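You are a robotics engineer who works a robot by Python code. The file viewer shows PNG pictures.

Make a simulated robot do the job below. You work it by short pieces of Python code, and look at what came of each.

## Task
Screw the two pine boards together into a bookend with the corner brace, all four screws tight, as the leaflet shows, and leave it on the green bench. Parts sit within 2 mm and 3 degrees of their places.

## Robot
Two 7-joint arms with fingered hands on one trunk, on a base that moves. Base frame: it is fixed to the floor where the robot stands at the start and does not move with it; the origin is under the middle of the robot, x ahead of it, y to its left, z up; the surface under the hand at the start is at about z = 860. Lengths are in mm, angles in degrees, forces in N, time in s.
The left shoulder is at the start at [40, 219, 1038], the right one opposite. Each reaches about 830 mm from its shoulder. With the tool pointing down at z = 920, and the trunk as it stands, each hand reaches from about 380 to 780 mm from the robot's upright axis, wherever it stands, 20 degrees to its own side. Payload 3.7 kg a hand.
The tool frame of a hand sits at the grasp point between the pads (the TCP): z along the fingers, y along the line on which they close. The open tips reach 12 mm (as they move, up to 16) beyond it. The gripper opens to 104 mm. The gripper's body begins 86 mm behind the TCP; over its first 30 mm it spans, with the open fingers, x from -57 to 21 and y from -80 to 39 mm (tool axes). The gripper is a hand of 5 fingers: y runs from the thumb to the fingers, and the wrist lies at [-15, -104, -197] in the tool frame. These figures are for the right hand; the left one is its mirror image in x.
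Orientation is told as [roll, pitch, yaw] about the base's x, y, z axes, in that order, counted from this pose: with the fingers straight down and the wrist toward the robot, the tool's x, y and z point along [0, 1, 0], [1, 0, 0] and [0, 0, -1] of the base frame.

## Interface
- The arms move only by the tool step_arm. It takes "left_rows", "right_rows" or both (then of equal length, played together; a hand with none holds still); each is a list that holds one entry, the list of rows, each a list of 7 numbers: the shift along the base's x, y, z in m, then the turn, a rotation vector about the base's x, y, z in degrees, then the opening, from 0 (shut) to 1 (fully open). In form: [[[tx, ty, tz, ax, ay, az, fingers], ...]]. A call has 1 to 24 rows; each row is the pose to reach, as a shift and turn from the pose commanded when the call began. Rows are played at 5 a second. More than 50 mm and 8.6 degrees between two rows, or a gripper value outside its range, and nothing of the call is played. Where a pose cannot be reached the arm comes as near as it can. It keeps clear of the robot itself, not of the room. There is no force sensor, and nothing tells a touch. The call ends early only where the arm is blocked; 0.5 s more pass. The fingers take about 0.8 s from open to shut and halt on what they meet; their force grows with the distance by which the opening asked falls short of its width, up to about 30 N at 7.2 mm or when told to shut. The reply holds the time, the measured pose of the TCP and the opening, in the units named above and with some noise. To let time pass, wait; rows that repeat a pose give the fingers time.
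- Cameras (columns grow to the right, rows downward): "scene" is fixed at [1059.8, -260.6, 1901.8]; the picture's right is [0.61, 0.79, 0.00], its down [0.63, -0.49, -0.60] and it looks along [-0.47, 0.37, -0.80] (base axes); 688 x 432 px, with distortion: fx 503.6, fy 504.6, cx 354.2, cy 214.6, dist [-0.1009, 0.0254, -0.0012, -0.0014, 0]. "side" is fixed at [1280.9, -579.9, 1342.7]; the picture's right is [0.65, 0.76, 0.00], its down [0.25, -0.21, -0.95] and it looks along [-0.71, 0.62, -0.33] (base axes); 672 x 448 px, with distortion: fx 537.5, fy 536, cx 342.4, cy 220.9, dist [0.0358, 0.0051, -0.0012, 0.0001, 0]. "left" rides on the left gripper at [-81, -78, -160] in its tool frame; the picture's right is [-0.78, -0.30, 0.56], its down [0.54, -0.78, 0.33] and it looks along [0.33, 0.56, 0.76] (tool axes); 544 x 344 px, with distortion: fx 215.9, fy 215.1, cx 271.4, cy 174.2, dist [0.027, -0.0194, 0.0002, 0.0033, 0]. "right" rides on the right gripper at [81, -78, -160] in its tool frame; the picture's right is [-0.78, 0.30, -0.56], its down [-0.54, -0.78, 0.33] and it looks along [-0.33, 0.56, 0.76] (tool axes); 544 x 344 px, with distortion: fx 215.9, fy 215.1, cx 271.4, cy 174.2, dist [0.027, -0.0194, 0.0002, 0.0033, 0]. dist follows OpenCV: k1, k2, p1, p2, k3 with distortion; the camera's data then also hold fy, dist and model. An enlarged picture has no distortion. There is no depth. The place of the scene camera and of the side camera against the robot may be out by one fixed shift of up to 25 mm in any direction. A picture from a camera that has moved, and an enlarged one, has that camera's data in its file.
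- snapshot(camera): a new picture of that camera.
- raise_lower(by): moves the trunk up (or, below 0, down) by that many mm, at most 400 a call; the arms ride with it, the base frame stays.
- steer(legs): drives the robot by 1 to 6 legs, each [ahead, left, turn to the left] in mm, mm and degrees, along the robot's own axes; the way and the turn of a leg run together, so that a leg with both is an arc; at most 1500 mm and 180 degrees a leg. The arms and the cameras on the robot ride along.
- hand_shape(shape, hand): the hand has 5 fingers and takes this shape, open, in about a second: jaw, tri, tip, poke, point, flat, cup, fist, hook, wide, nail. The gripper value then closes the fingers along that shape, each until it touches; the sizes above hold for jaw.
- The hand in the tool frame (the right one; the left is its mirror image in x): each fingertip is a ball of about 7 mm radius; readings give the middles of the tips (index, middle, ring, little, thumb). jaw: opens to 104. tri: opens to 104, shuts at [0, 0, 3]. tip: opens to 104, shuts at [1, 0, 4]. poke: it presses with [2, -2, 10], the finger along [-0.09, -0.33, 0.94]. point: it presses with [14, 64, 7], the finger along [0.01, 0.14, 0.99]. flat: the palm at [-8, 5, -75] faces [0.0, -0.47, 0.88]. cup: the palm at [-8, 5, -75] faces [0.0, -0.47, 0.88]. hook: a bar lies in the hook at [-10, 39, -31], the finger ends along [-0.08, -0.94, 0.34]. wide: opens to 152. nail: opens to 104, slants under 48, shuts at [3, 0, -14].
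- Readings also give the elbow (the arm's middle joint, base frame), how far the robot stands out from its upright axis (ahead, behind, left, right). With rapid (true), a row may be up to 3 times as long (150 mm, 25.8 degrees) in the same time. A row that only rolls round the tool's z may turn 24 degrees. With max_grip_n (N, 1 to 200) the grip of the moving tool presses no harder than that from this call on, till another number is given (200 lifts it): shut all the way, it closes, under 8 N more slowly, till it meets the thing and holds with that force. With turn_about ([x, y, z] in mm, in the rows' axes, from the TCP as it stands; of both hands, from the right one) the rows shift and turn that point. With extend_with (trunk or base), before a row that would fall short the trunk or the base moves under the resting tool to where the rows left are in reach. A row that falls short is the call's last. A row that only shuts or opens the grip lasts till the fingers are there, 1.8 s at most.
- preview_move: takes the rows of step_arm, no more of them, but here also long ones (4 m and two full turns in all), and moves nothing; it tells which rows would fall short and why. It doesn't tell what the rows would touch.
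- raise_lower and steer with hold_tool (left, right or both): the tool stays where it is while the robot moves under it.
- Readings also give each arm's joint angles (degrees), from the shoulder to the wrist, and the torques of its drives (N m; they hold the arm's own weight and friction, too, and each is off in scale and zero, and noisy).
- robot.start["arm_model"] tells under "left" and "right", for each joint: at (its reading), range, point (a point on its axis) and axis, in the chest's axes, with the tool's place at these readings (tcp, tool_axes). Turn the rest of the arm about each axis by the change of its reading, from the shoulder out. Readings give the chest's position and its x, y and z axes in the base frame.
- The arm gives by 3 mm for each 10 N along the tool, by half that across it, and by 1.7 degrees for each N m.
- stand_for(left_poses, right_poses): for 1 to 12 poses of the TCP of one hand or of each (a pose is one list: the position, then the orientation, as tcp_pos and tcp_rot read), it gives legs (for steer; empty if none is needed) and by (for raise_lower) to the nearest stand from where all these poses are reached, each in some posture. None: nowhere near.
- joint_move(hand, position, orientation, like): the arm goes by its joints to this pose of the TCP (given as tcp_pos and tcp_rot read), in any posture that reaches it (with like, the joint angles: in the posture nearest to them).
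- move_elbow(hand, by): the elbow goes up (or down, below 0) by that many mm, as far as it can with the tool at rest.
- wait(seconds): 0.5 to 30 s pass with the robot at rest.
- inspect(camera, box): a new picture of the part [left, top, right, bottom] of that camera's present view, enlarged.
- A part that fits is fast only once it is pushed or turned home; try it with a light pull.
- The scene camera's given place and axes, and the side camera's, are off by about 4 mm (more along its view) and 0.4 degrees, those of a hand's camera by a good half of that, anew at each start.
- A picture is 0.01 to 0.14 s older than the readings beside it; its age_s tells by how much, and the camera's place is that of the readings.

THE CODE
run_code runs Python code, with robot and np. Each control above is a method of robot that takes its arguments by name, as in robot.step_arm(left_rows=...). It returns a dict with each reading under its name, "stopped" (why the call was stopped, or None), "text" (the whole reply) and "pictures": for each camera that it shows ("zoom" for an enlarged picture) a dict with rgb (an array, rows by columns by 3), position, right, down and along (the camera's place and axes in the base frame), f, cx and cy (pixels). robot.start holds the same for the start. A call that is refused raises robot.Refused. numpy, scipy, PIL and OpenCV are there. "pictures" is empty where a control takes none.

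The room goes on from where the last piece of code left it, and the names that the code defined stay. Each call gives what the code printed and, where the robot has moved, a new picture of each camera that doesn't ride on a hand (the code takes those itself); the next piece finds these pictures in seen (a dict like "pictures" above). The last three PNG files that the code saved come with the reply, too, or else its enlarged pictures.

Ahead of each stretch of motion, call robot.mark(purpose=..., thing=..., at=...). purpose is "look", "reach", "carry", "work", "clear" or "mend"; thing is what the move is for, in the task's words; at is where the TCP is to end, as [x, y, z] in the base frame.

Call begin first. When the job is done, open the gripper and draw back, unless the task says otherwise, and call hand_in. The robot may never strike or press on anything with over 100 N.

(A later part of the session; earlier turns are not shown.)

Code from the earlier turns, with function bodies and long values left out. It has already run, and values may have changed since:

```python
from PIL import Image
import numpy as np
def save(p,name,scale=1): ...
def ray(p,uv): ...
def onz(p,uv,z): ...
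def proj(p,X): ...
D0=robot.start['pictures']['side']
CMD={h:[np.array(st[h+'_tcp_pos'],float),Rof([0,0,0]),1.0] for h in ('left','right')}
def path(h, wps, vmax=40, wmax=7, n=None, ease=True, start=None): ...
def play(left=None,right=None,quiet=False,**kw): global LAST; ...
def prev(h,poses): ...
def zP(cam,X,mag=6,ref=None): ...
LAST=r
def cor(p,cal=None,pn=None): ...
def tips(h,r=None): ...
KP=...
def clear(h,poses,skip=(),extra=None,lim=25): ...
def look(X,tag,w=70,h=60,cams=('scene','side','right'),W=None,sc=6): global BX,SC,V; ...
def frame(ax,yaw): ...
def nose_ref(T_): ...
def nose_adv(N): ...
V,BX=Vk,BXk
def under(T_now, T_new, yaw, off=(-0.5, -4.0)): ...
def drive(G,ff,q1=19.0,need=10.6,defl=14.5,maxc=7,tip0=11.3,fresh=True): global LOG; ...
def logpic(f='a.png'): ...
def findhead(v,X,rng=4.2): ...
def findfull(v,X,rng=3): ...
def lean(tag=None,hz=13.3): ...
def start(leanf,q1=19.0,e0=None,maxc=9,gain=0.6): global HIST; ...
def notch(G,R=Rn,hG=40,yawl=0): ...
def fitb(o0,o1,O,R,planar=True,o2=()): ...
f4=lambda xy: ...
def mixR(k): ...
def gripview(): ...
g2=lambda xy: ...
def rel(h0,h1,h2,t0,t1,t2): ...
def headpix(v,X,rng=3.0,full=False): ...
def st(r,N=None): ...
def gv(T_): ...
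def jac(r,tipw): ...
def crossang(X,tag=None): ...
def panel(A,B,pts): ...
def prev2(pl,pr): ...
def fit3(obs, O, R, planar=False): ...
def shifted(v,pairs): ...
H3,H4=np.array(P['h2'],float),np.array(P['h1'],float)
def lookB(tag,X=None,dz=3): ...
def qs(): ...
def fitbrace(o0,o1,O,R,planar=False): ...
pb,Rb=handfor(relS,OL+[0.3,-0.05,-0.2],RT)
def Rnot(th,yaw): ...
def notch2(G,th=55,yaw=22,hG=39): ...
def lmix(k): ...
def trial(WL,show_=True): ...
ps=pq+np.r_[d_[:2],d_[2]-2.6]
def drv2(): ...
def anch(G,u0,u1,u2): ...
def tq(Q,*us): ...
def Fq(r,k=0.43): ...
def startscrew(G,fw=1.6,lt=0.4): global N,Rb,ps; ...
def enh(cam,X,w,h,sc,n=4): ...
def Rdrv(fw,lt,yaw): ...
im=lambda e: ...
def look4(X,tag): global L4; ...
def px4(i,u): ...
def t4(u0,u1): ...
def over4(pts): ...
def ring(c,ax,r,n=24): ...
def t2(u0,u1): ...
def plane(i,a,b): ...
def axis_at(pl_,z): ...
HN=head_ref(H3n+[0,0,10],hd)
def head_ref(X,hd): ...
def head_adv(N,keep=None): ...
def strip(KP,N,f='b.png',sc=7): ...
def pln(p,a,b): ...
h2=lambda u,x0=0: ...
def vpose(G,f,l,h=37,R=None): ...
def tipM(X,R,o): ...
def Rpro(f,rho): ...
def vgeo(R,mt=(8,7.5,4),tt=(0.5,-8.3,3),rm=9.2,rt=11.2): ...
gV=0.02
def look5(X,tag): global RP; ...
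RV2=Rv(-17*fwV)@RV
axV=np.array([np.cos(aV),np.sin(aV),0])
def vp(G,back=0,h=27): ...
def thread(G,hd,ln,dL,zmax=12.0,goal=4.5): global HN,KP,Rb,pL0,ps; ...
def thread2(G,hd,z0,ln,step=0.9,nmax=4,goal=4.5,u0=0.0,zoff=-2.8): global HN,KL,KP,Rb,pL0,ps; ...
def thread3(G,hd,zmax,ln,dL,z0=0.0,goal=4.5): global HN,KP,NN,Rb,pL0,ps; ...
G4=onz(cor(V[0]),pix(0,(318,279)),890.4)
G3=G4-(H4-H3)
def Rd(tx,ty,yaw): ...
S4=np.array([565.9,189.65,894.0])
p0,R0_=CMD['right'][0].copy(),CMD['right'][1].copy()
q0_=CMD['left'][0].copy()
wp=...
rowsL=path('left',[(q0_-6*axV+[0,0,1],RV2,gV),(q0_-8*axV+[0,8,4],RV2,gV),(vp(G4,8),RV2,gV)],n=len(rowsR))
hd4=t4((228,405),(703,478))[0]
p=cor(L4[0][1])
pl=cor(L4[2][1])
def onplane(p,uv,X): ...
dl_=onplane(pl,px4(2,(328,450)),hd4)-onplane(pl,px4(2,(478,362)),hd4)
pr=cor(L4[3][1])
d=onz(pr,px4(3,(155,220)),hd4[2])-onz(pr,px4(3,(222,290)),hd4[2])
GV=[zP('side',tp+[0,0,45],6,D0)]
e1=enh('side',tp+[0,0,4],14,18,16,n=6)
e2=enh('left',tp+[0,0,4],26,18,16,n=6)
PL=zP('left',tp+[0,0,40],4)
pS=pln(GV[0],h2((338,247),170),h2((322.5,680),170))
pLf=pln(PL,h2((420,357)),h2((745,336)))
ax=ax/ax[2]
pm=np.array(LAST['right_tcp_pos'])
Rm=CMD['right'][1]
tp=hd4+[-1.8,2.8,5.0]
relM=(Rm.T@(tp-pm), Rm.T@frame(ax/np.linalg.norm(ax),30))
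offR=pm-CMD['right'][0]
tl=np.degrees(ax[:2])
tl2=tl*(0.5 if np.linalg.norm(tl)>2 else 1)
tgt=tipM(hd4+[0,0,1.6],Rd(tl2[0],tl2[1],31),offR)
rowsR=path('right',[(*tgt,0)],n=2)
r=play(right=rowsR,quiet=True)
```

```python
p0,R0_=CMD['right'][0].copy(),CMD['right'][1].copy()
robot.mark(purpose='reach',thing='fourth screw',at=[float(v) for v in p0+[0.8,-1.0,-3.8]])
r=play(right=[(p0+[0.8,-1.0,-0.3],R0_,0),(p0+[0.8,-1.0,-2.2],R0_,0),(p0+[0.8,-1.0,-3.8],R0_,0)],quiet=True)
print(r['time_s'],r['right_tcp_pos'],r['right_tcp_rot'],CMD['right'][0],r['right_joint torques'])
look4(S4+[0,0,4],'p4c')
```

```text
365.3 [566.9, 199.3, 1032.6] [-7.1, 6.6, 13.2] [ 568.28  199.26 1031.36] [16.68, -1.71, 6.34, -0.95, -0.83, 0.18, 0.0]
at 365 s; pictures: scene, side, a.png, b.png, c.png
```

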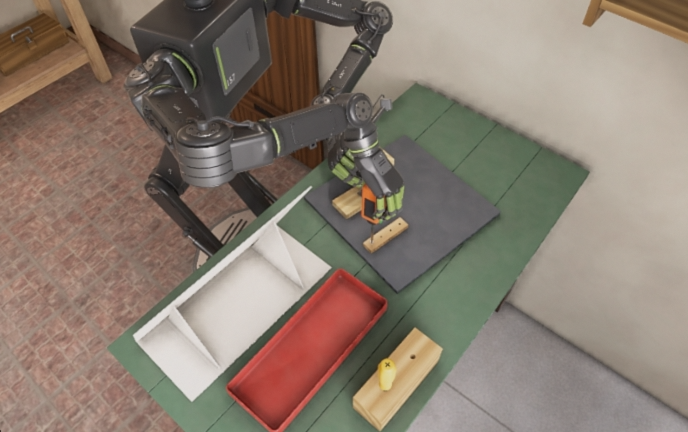

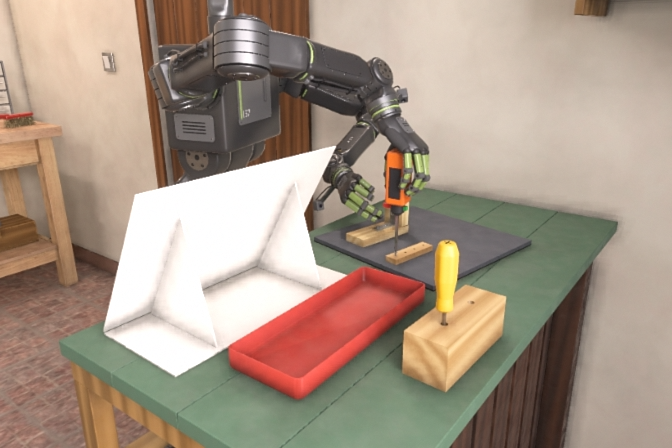

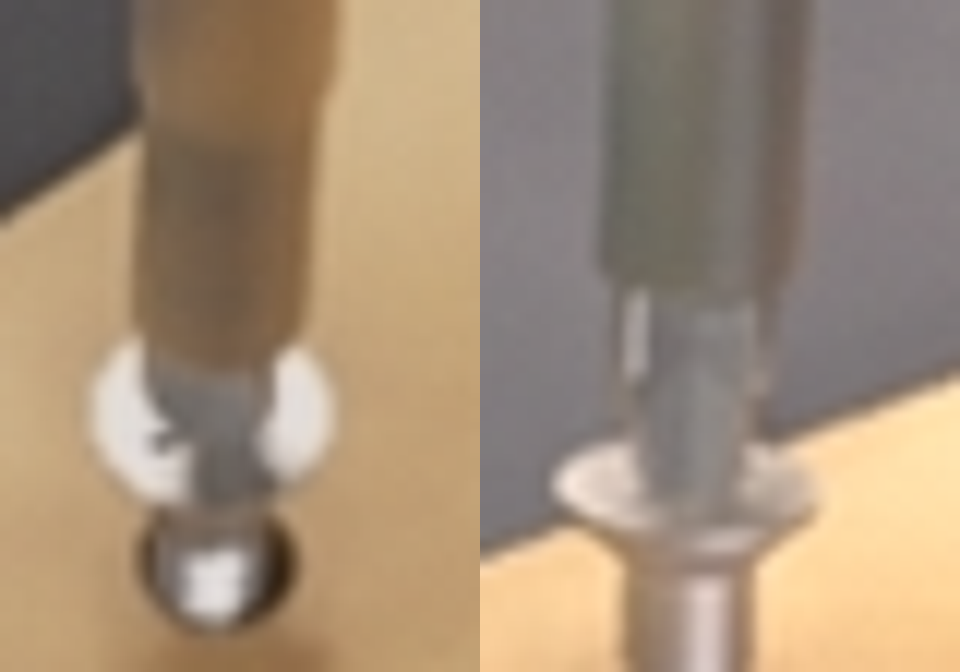

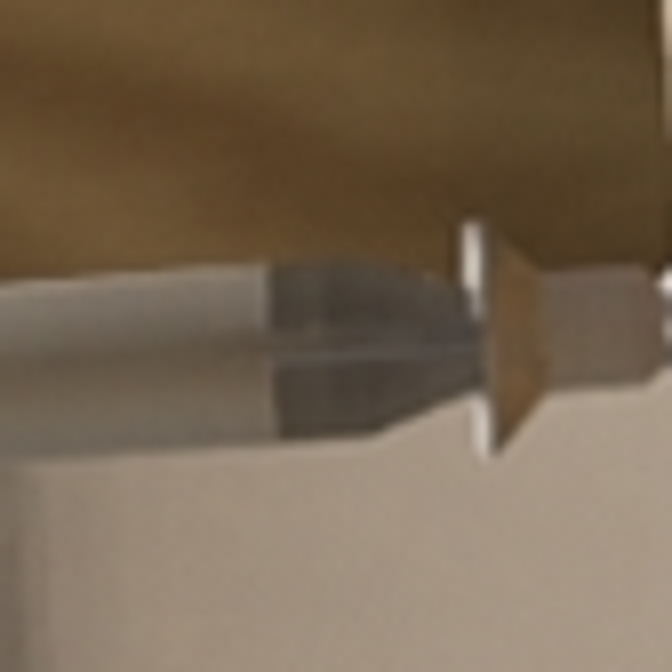

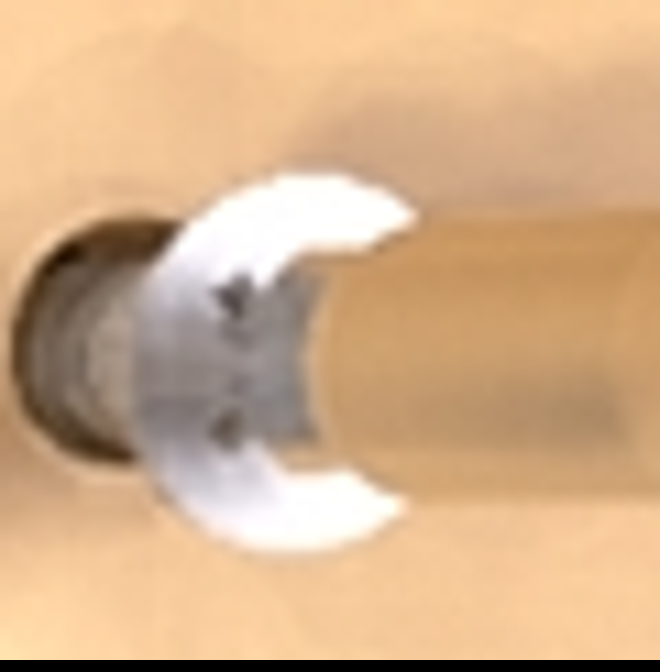

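```python
p0,R0_=CMD['right'][0].copy(),CMD['right'][1].copy()
offR=np.array([0.3,0.5,1.3])
Tg=G4+[0.36,-0.19,18.8]
wp=[(p0+[0,0,17],R0_,0),(*tipM(np.array([545,205,924.]),Rd(0.9,-0.8,31),offR),0),(*tipM(np.array([475,275,926.]),Rd(1.3,-0.8,31),offR),0),(*tipM(Tg+[5,-1,7],Rd(1.5,-0.8,31),offR),0),(*tipM(Tg,Rd(1.5,-0.8,31),offR),0)]
st0=[(p0+[0,0,4],R0_,0),(p0+[0,0,10],R0_,0)]
rowsR=st0+path('right',wp,vmax=26,wmax=6,start=st0[-1])
print([np.round(a+b@relM[0]+offR,0).tolist() for a,b,_ in rowsR])
clear('right',rowsR[2:],extra=drv2(),lim=25); o=prev('right',rowsR)
```

```text
[[566.0, 189.0, 895.0], [566.0, 189.0, 901.0], [566.0, 189.0, 909.0], [551.0, 200.0, 922.0], [533.0, 216.0, 925.0], [517.0, 235.0, 925.0], [499.0, 255.0, 926.0], [481.0, 271.0, 926.0], [459.0, 283.0, 924.0], [440.0, 291.0, 917.0], [434.0, 292.0, 909.0]]
clearance right {'mat': (19.9, 0, [9.802467568140743, 11.976919091624815, 153.5955515243789]), 'strip': (-0.8, 0, [9.802467568140743, 11.976919091624815, 153.5955515243789]), 'long': (3.3, 8, [9.802467568140743, 11.976919091624815, 153.5955515243789]), 'brace': (0.1, 8, [9.802467568140743, 11.976919091624815, 153.5955515243789]), 'short': (17.8, 8, [-6.419799103558423, 0.7425186861363589, 43.34752972098575]), 'brace2': (19.2, 8, [8.064367567601547, 10.77323333389391, 141.78326347401534])}
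every row is in reach
right fingertips at the last pose, as now bent (base frame): [[457.0, 315.0, 1044.0], [464.0, 297.0, 1046.0], [470.0, 282.0, 1052.0], [469.0, 268.0, 1066.0], [412.0, 290.0, 1053.0]]
at 365 s; pictures: scene, side
```

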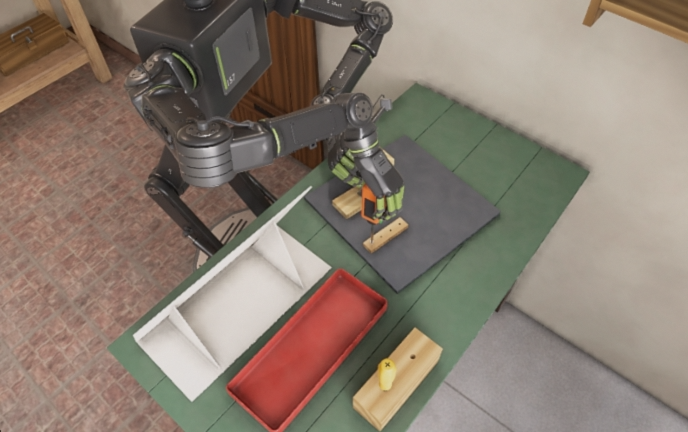

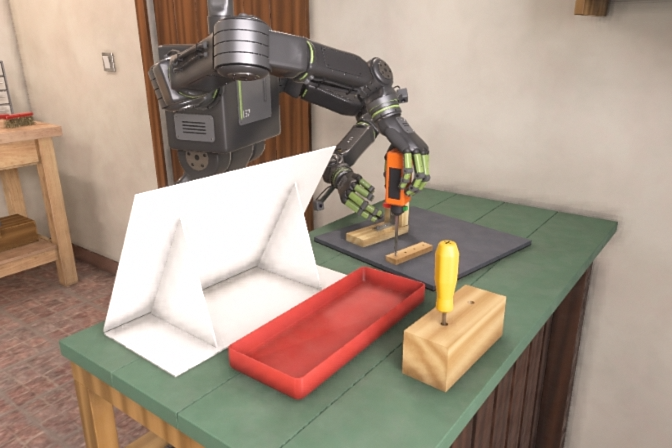

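```python
robot.mark(purpose='carry',thing='fourth screw',at=[float(v) for v in rowsR[-1][0]])
r=play(right=rowsR,quiet=True)
print(r['time_s'],r['stopped'],r['right_tcp_pos'],r['right_tcp_rot'],CMD['right'][0],r['right_joint torques'],r['left_tcp_pos'])
look5(G4+[0,0,11],'h6a')
```

```text
368.4 None [437.8, 303.8, 1051.6] [-6.8, 6.9, 13.1] [ 438.22  302.37 1049.82] [16.93, 1.49, 6.22, -1.72, -0.82, 0.45, -0.06] [418.7, 278.4, 917.7]
at 368 s; pictures: scene, side, a.png, b.png, c.png
```

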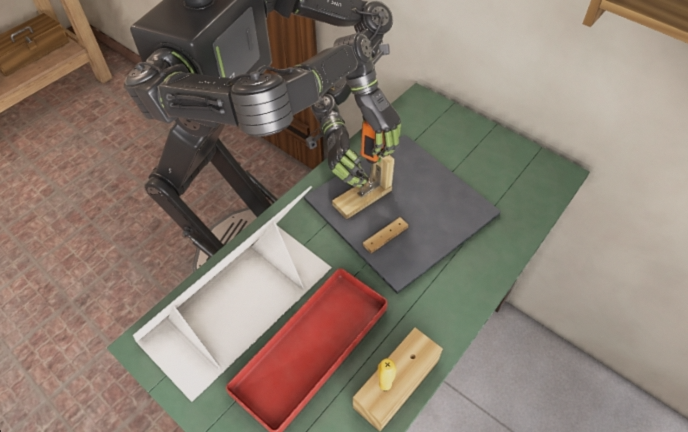

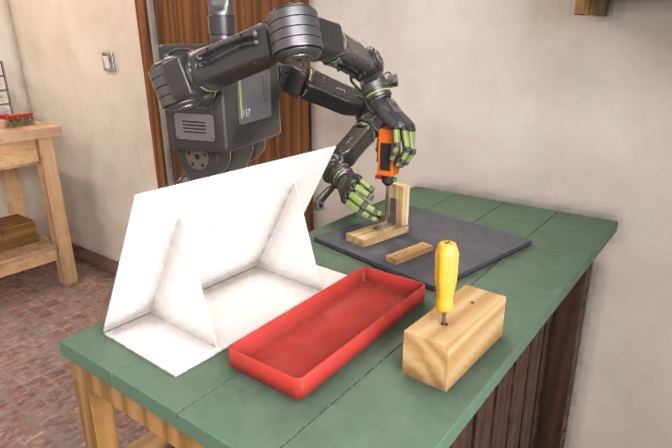

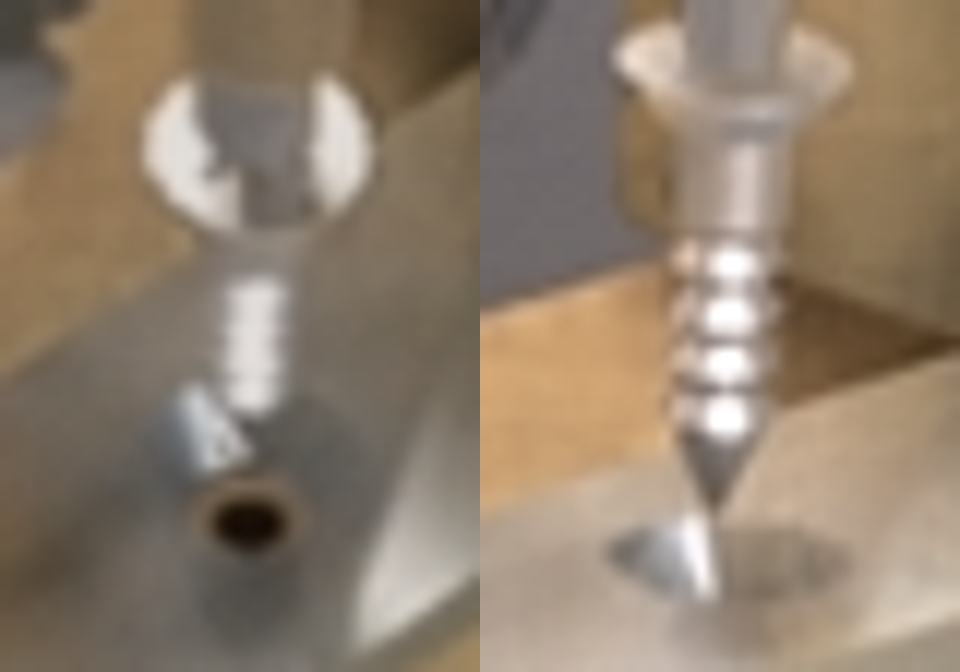

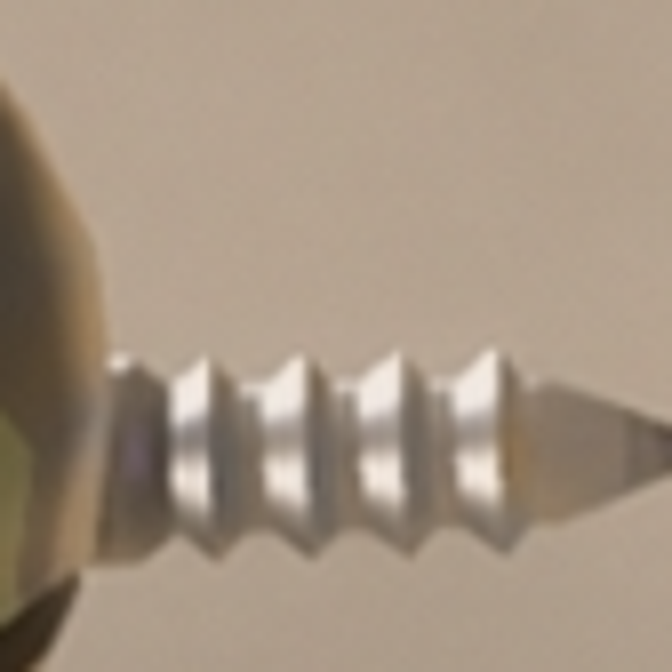

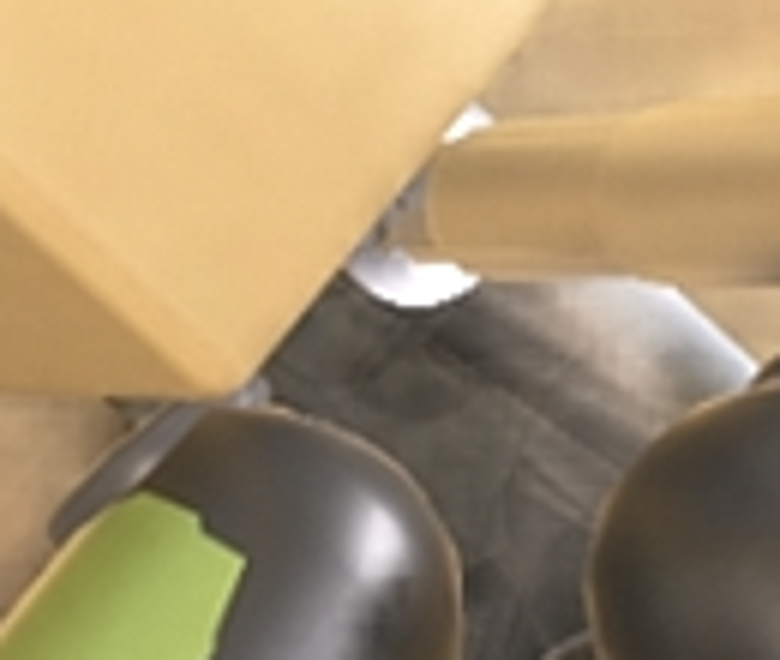

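```python
hd=t4((258,152),(734,62))[0]; pil=onz(cor(L4[0][1]),px4(0,(250,522)),890.4); rim=t4((255,462),(730,562))[0]
print('head',hd,'pilot',pil,'rim',rim,'G4',G4)
o,d=ray(cor(L4[1][1]),px4(1,(715,518))); zp=hd[2]-16.0; pt=o+d*(zp-o[2])/d[2]; print('point at assumed z',pt)
look(G4+[0,-12,5],'h6b',w=130,h=45,cams=('left',),sc=4)
p=cor(V[0]); print(proj(p,[G4+[0,0,3],G3+[0,0,8]]),BX)
```

```text
head [433.55 292.1  911.44] pilot [433.31 292.63 890.4 ] rim [433.14 292.95 893.34] G4 [433.94 291.93 890.4 ]
point at assumed z [433.85 291.51 895.44]
[[291.61 248.95]
 [245.8   70.73]] [(142, 126, 402, 216)]
at 368 s; pictures: a.png
```

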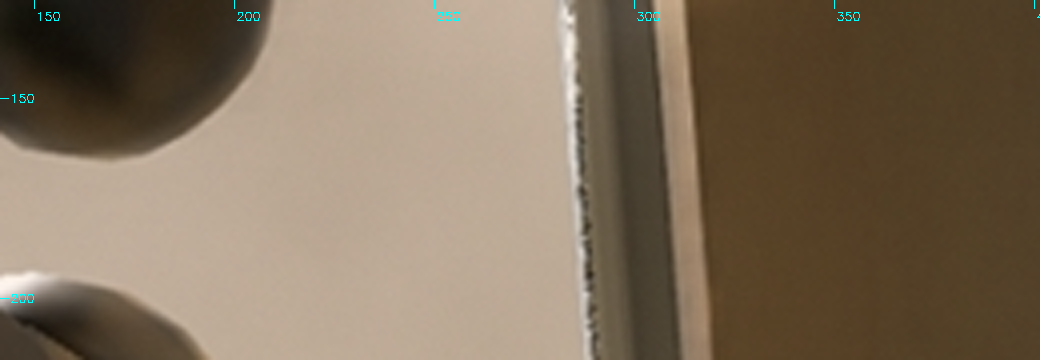

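```python
PL=zP('left',G4+[0,-13,8],6); Image.fromarray(PL['rgb'][40:310,170:370]).resize((800,1080),Image.BICUBIC).save('a.png')
```

```text
at 368 s; pictures: a.png
```

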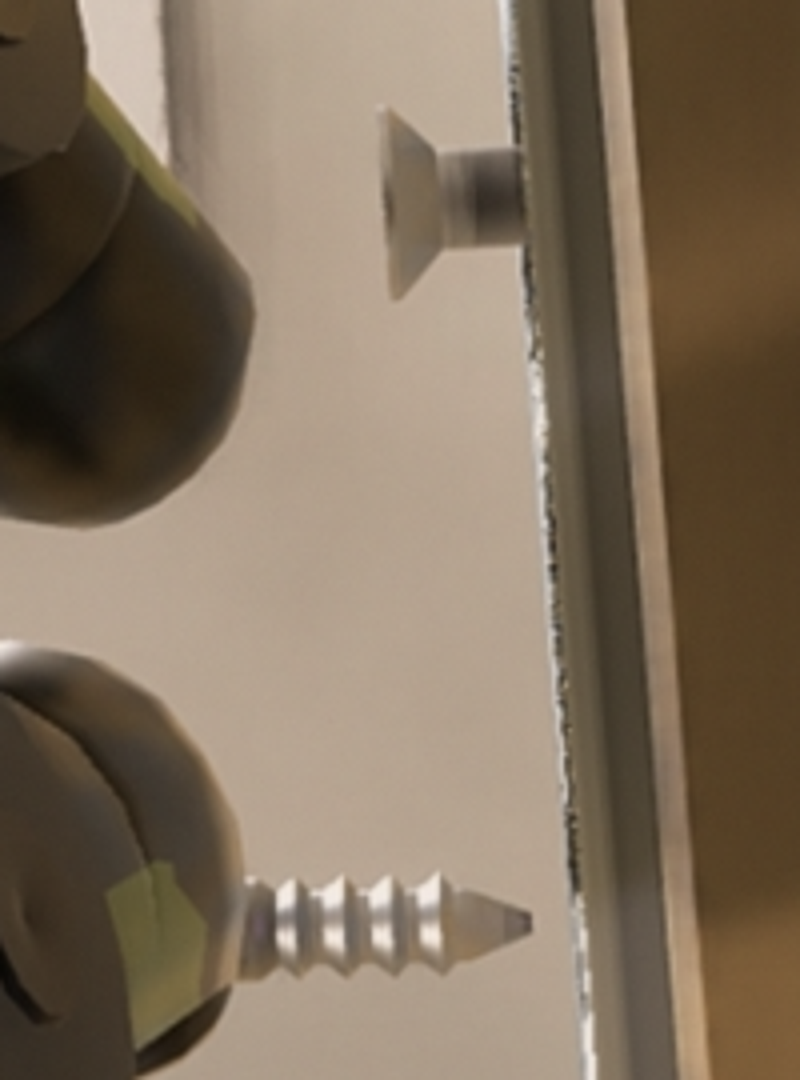

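```python
G4=np.array([433.3,292.6,890.4]); G3=G4-(H4-H3)
f4=lambda u:((u[0]+0.5)/4-0.5+170,(u[1]+0.5)/4-0.5+40)
pl=cor(PL)
def onx(p,uv,x):
    o,d=ray(p,uv); return o+d*(x-o[0])/d[0]
a=onx(pl,f4((485,197)),G3[0]); b=onx(pl,f4((531,922)),G4[0]); c=onx(pl,f4((265,927)),G4[0]); print(a,b,c,'spacing',b-a,'y-tilt',np.degrees((c-b)[1]/(c-b)[2]))
print('screw3 head z',onx(pl,f4((388,203)),G3[0]))
print(tips('left')[[1,4]]-G4)
```

```text
[434.56 265.93 894.77] [433.3  294.16 895.12] [433.3  293.86 905.48] spacing [-1.26 28.23  0.36] y-tilt -1.6392710947730234
screw3 head z [434.56 265.93 898.61]
[[ -5.25 -17.11  35.67]
 [-16.29  -6.25  23.08]]
at 368 s; pictures: none, as the robot has not moved
```

```python
p0,R0_=CMD['right'][0].copy(),CMD['right'][1].copy(); q0_=CMD['left'][0].copy()
qF=G4+[-3.8,-8.3,27.0]; q1_=qF-[3.2,0.8,0]; print(q0_,q1_)
robot.mark(purpose='carry',thing='fourth screw',at=[float(v) for v in p0+[1.7,0,-8.6]])
r=play(right=[(p0+[1.2,0,-1.5],R0_,0),(p0+[1.7,0,-4.5],R0_,0),(p0+[1.7,0,-7.3],R0_,0),(p0+[1.7,0,-8.6],R0_,0)],left=[(q0_+(q1_-q0_)*k,RV2,gV) for k in (0.15,0.45,0.8,1)],quiet=True)
print(r['time_s'],r['stopped'],r['right_tcp_pos'],r['right_tcp_rot'],CMD['right'][0],r['right_joint torques'],r['left_tcp_pos'],r['left_fingertips'])
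look5(G4+[0,0,11],'h6c')
```

```text
[420.85 277.99 917.4 ] [426.3 283.5 917.4]
369.5 None [440.4, 302.6, 1043.6] [-6.8, 6.9, 13.0] [ 439.92  302.37 1041.22] [16.22, 1.42, 5.98, -1.1, -0.72, 0.48, -0.02] [423.3, 285.0, 916.5] [[-8.8, 8.2, 3.9], [8.5, 9.1, 3.3], [25.3, -6.4, -55.0], [35.9, -8.7, -61.4], [-0.5, -8.7, 2.8]]
at 370 s; pictures: scene, side, a.png, b.png, c.png
```

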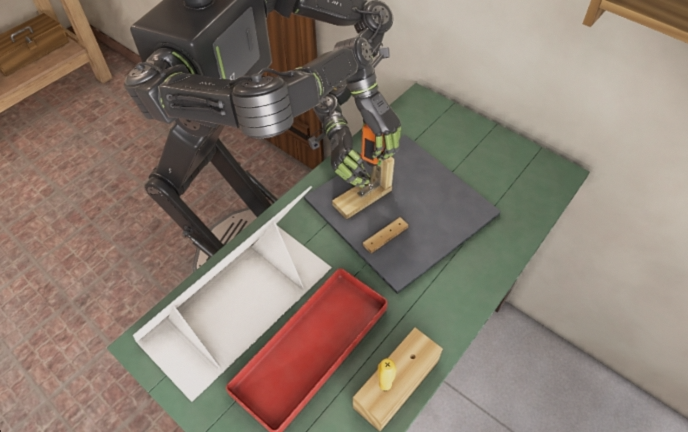

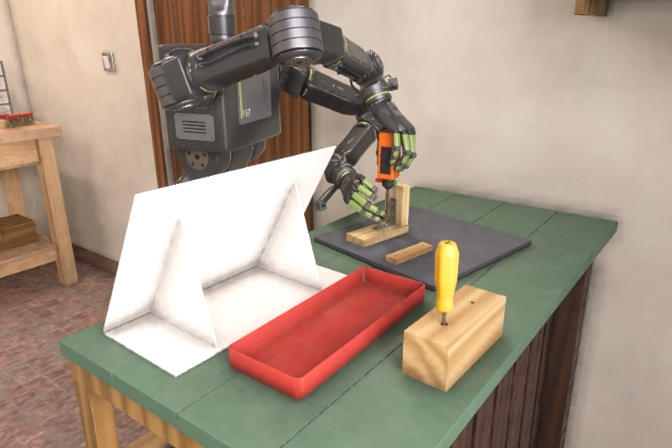

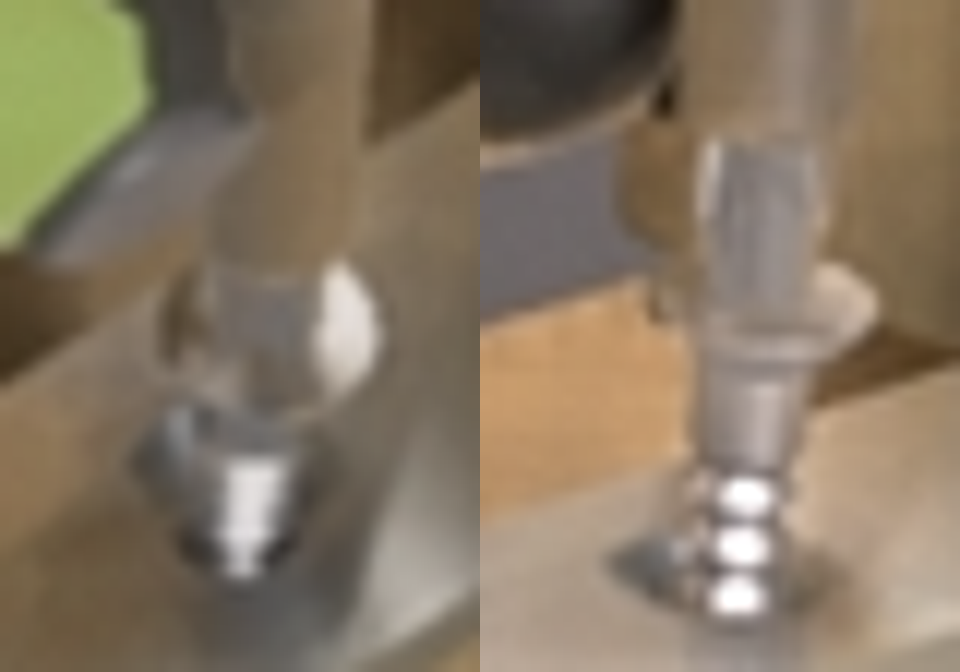

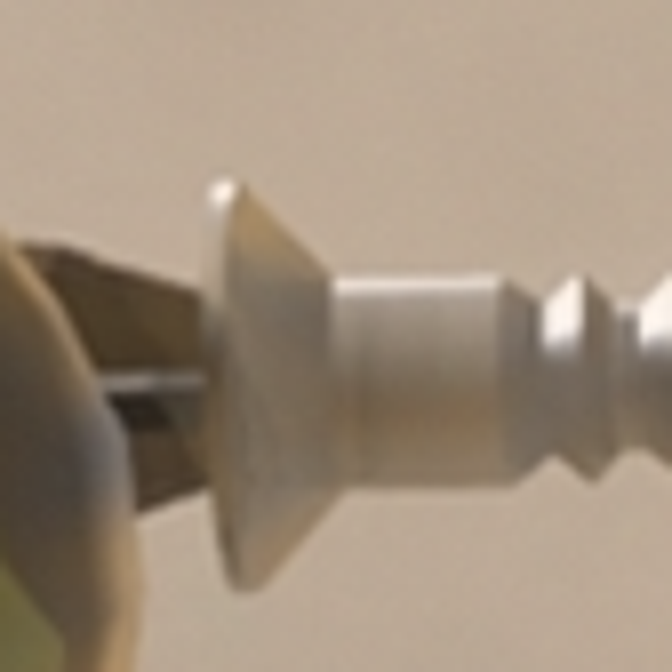

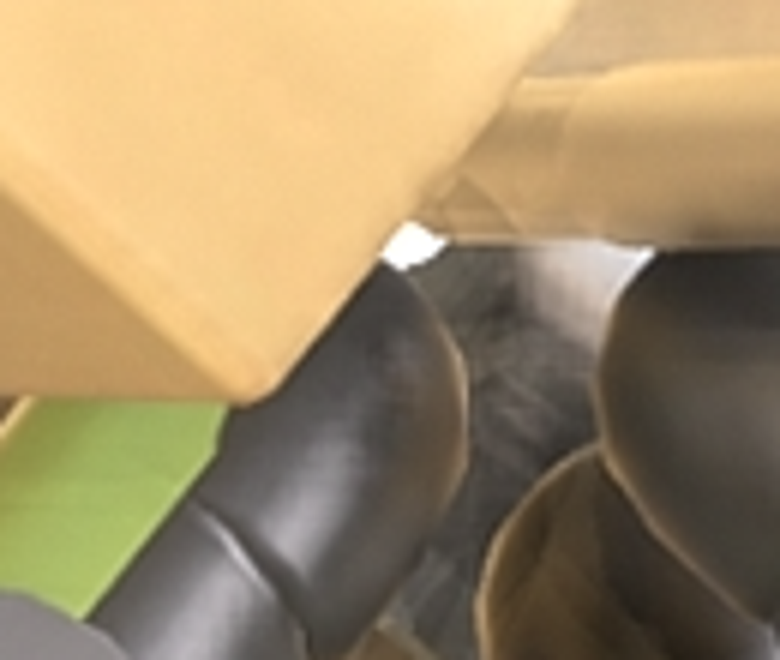

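```python
hd=t4((270,333),(760,300))[0]; print(hd-G4)
p0,R0_=CMD['right'][0].copy(),CMD['right'][1].copy(); q0_=CMD['left'][0].copy()
dl=np.array([-5.8,1.0,0]); dL=np.array([2.8,1.4,0])
robot.mark(purpose='work',thing='fourth screw',at=[float(v) for v in p0+dl])
r=play(right=[(p0+dl*k,R0_,0) for k in (0.35,0.7,1)],left=[(q0_+dL*k,RV2,gV) for k in (0.35,0.7,1)],quiet=True)
print(r['time_s'],r['stopped'],r['right_tcp_pos'],r['right_tcp_rot'],CMD['right'][0],r['right_joint torques'],r['left_tcp_pos'],CMD['left'][0],r['left_fingertips'])
look5(G4+[0,0,11],'h6d')
```

```text
[ 1.58 -0.27 13.31]
370.5 None [434.1, 303.2, 1042.5] [-7.1, 6.5, 13.1] [ 434.12  303.37 1041.22] [16.2, -0.33, 6.49, -0.35, 0.06, 0.24, -0.03] [427.0, 286.2, 917.1] [429.1 284.9 917.4] [[-8.8, 8.2, 3.9], [8.4, 8.4, 3.5], [25.3, -6.4, -55.0], [35.9, -8.7, -61.4], [0.1, -10.0, 3.2]]
at 371 s; pictures: scene, side, a.png, b.png, c.png
```

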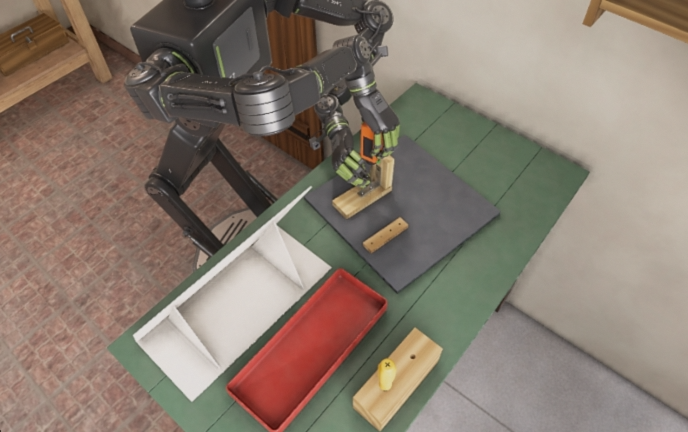

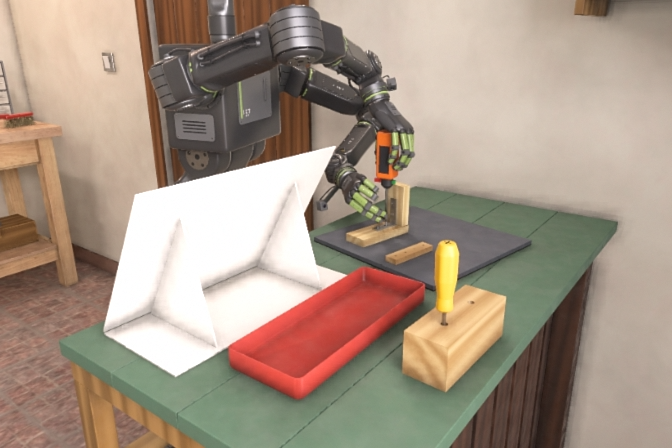

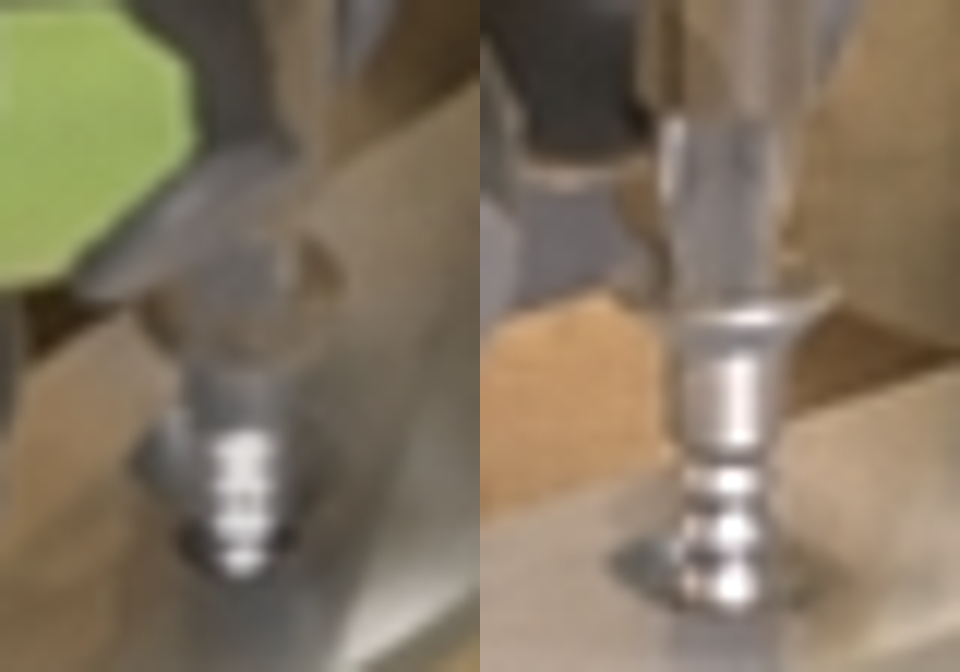

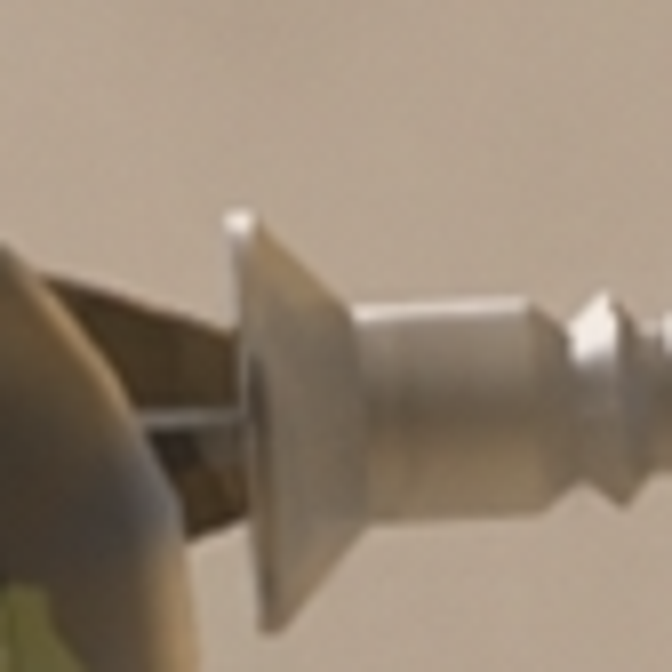

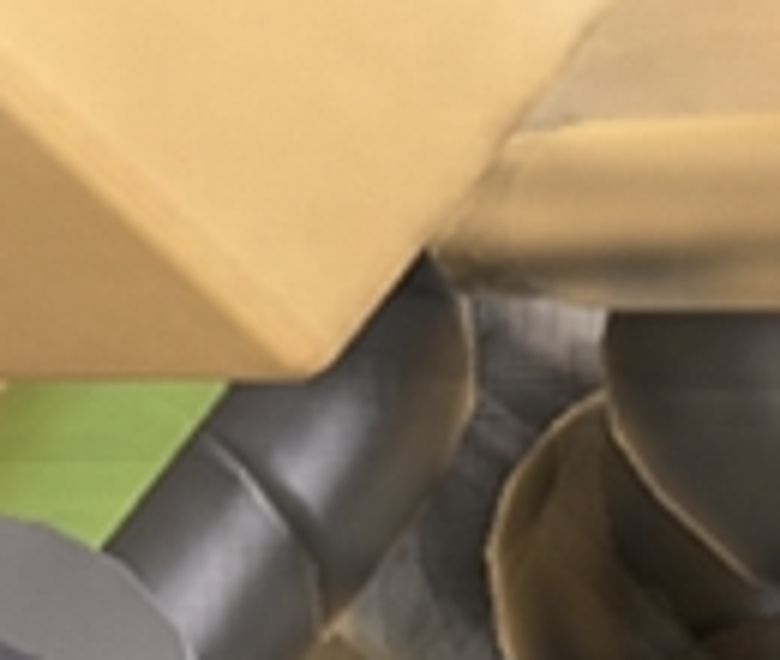

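```python
hd=t4((240,298),(725,288))[0]; print(hd-G4)
def thread4(G,hd,zmax,ln,dL,z0=0.0,goal=6.5):
    global HN,KP,ps,Rb,pL0
    HN=head_ref(G+[0,0,10],hd); KP=[]
    ps,Rb=CMD['right'][0].copy(),CMD['right'][1].copy(); pL0,RL0=CMD['left'][0].copy(),CMD['left'][1].copy()
    ln=np.array(ln,float); dL=np.array(dL,float)
    Rr=lambda z,k=1:(ps+k*ln+[0,0,-z],Rb,0); Ll=lambda s:(pL0+s*dL,RL0,gV)
    r=play(right=[Rr(zmax*0.85,0.9),Rr(zmax),Rr(zmax+0.5)],left=[Ll(1),Ll(1),Ll(1)],quiet=True)
    z=zmax+0.5; ok=False; adv=0
    for k in range(3):
        du,dz,sc=head_adv(HN,KP); print(r['time_s'],'q1',r['right_joint torques'][0],'du,dz,score',du,dz,sc,'z',z,r['right_tcp_pos'],r['right_tcp_rot'],r['left_tcp_pos'])
        if sc>0.66 and abs(du)<1.0:
            if dz>2.2:
                ok=True; adv=dz
                if dz>=goal-2.5 or k==2: break
                z+=1.5
            elif k<2: z+=1.5
            else: break
            r=play(right=[Rr(z)],quiet=True)
        else: break
    zz=z0+(adv+0.7 if ok else -2.2)
    r=play(right=[Rr((z+zz)/2-1,0.5),Rr(zz,0.2)],quiet=True)
    print(r['time_s'],'q1',r['right_joint torques'][0],head_adv(HN,KP),ok)
    return ok
robot.mark(purpose='work',thing='fourth screw',at=[float(v) for v in CMD['right'][0]+[0,0,-6]])
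ok=thread4(G4,hd,9.3,(-1.3,-4.0,0),(-0.6,0.5,0),z0=-0.8)
look5(G4+[0,0,8],'h6e'); strip(KP,HN)
```

```text
[-0.43  0.04 13.14]
371.7 q1 9.2 du,dz,score -1.17 0.07 0.91 z 9.8 [433.1, 301.7, 1041.5] [-6.9, 6.3, 13.2] [427.7, 287.1, 918.4]
373.1 q1 16.7 (1.66, -1.68, 0.88) False
at 373 s; pictures: scene, side, a.png, c.png, b.png
```

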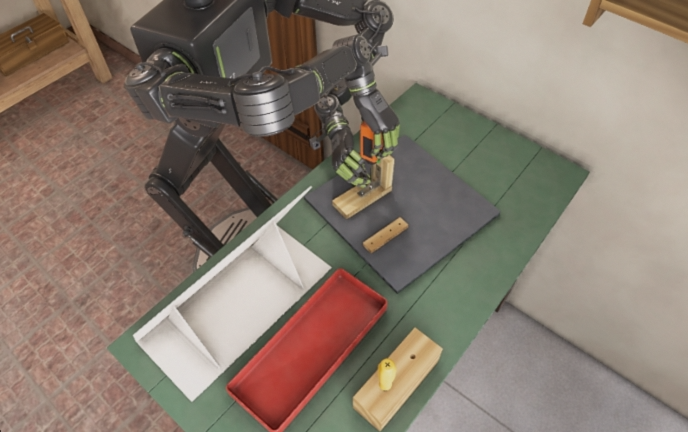

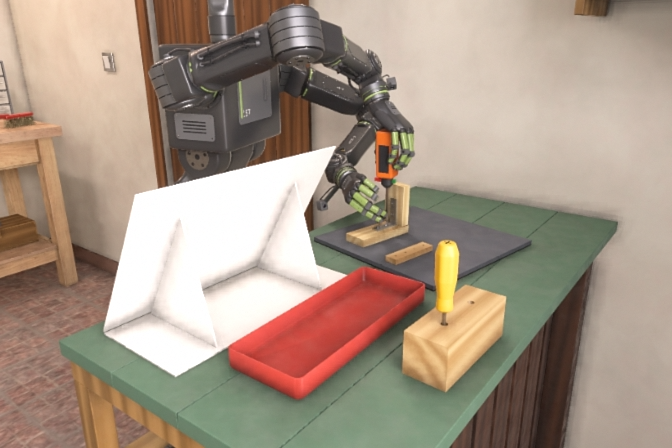

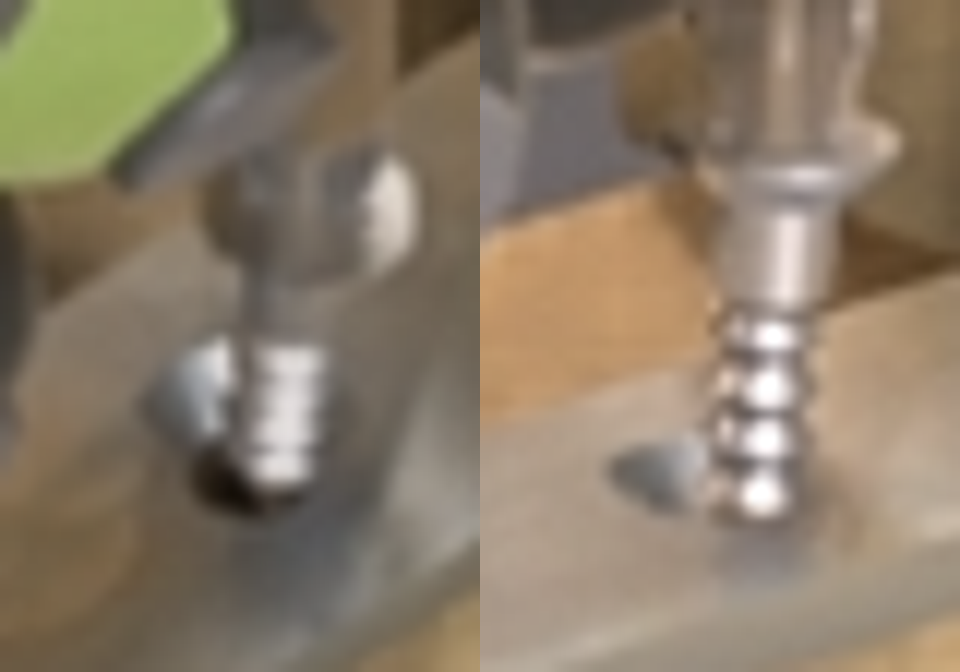

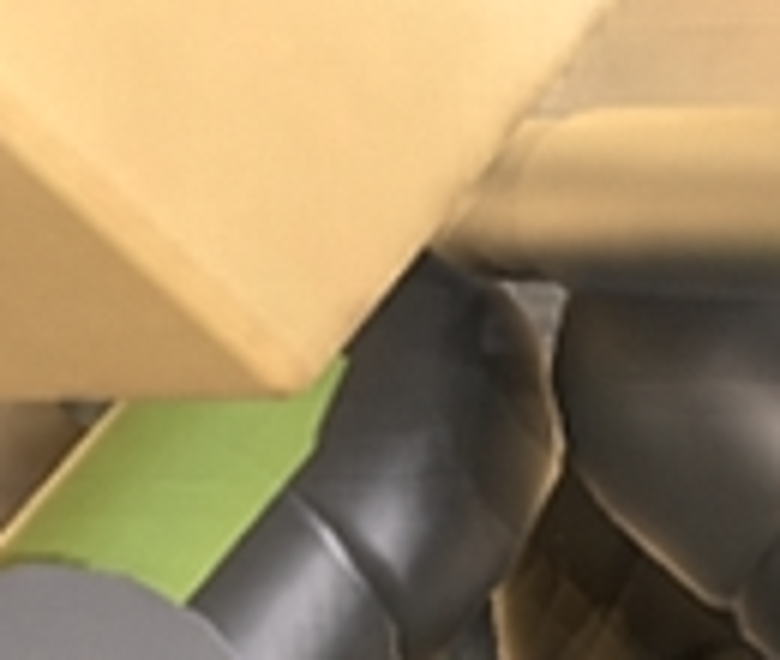

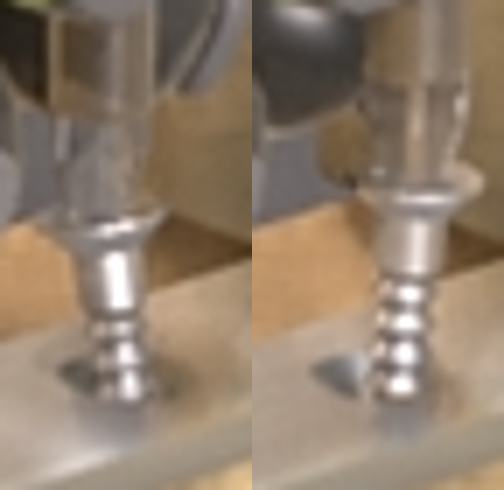

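```python
p0,R0_=CMD['right'][0].copy(),CMD['right'][1].copy(); q0_=CMD['left'][0].copy()
print(p0,ps,LAST['right_tcp_pos'],LAST['right_tcp_rot'],LAST['left_tcp_pos'],q0_,LAST['left_fingertips'])
dl=np.array([-0.6,-1.4,-8.0])
robot.mark(purpose='mend',thing='fourth screw',at=[float(v) for v in p0+dl])
r=play(right=[(p0+[-0.4,-0.3,-2.2],R0_,0),(p0+[-0.6,-0.7,-4.5],R0_,0),(p0+dl,R0_,0),(p0+dl,R0_,0)],quiet=True)
print(r['time_s'],r['stopped'],r['right_tcp_pos'],r['right_tcp_rot'],CMD['right'][0],r['right_joint torques'],r['left_tcp_pos'],CMD['left'][0],r['left_fingertips'])
KP=[]; print(head_adv(HN,KP))
look5(G4+[0,0,11],'h6f'); print(head_adv(HN,KP))
```

```text
[ 433.86  302.57 1044.22] [ 434.12  303.37 1041.22] [433.3, 302.4, 1045.2] [-7.2, 6.4, 13.2] [425.9, 286.6, 918.5] [428.5 285.4 917.4] [[-8.8, 8.2, 3.9], [8.2, 6.5, 4.0], [25.3, -6.4, -55.0], [35.9, -8.7, -61.4], [-0.6, -6.1, 2.2]]
374.4 None [433.4, 302.2, 1043.1] [-6.9, 6.4, 13.1] [ 433.26  301.17 1036.22] [10.71, -0.4, 2.92, 0.72, 0.98, 0.04, -0.1] [426.6, 286.3, 917.1] [428.5 285.4 917.4] [[-8.8, 8.2, 3.9], [8.8, 8.5, 4.0], [25.3, -6.4, -55.0], [35.9, -8.7, -61.4], [0.8, -12.0, 4.1]]
(0.96, -0.02, 0.89)
(0.85, -0.04, 0.93)
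at 378 s; pictures: scene, side, a.png, b.png, c.png
```

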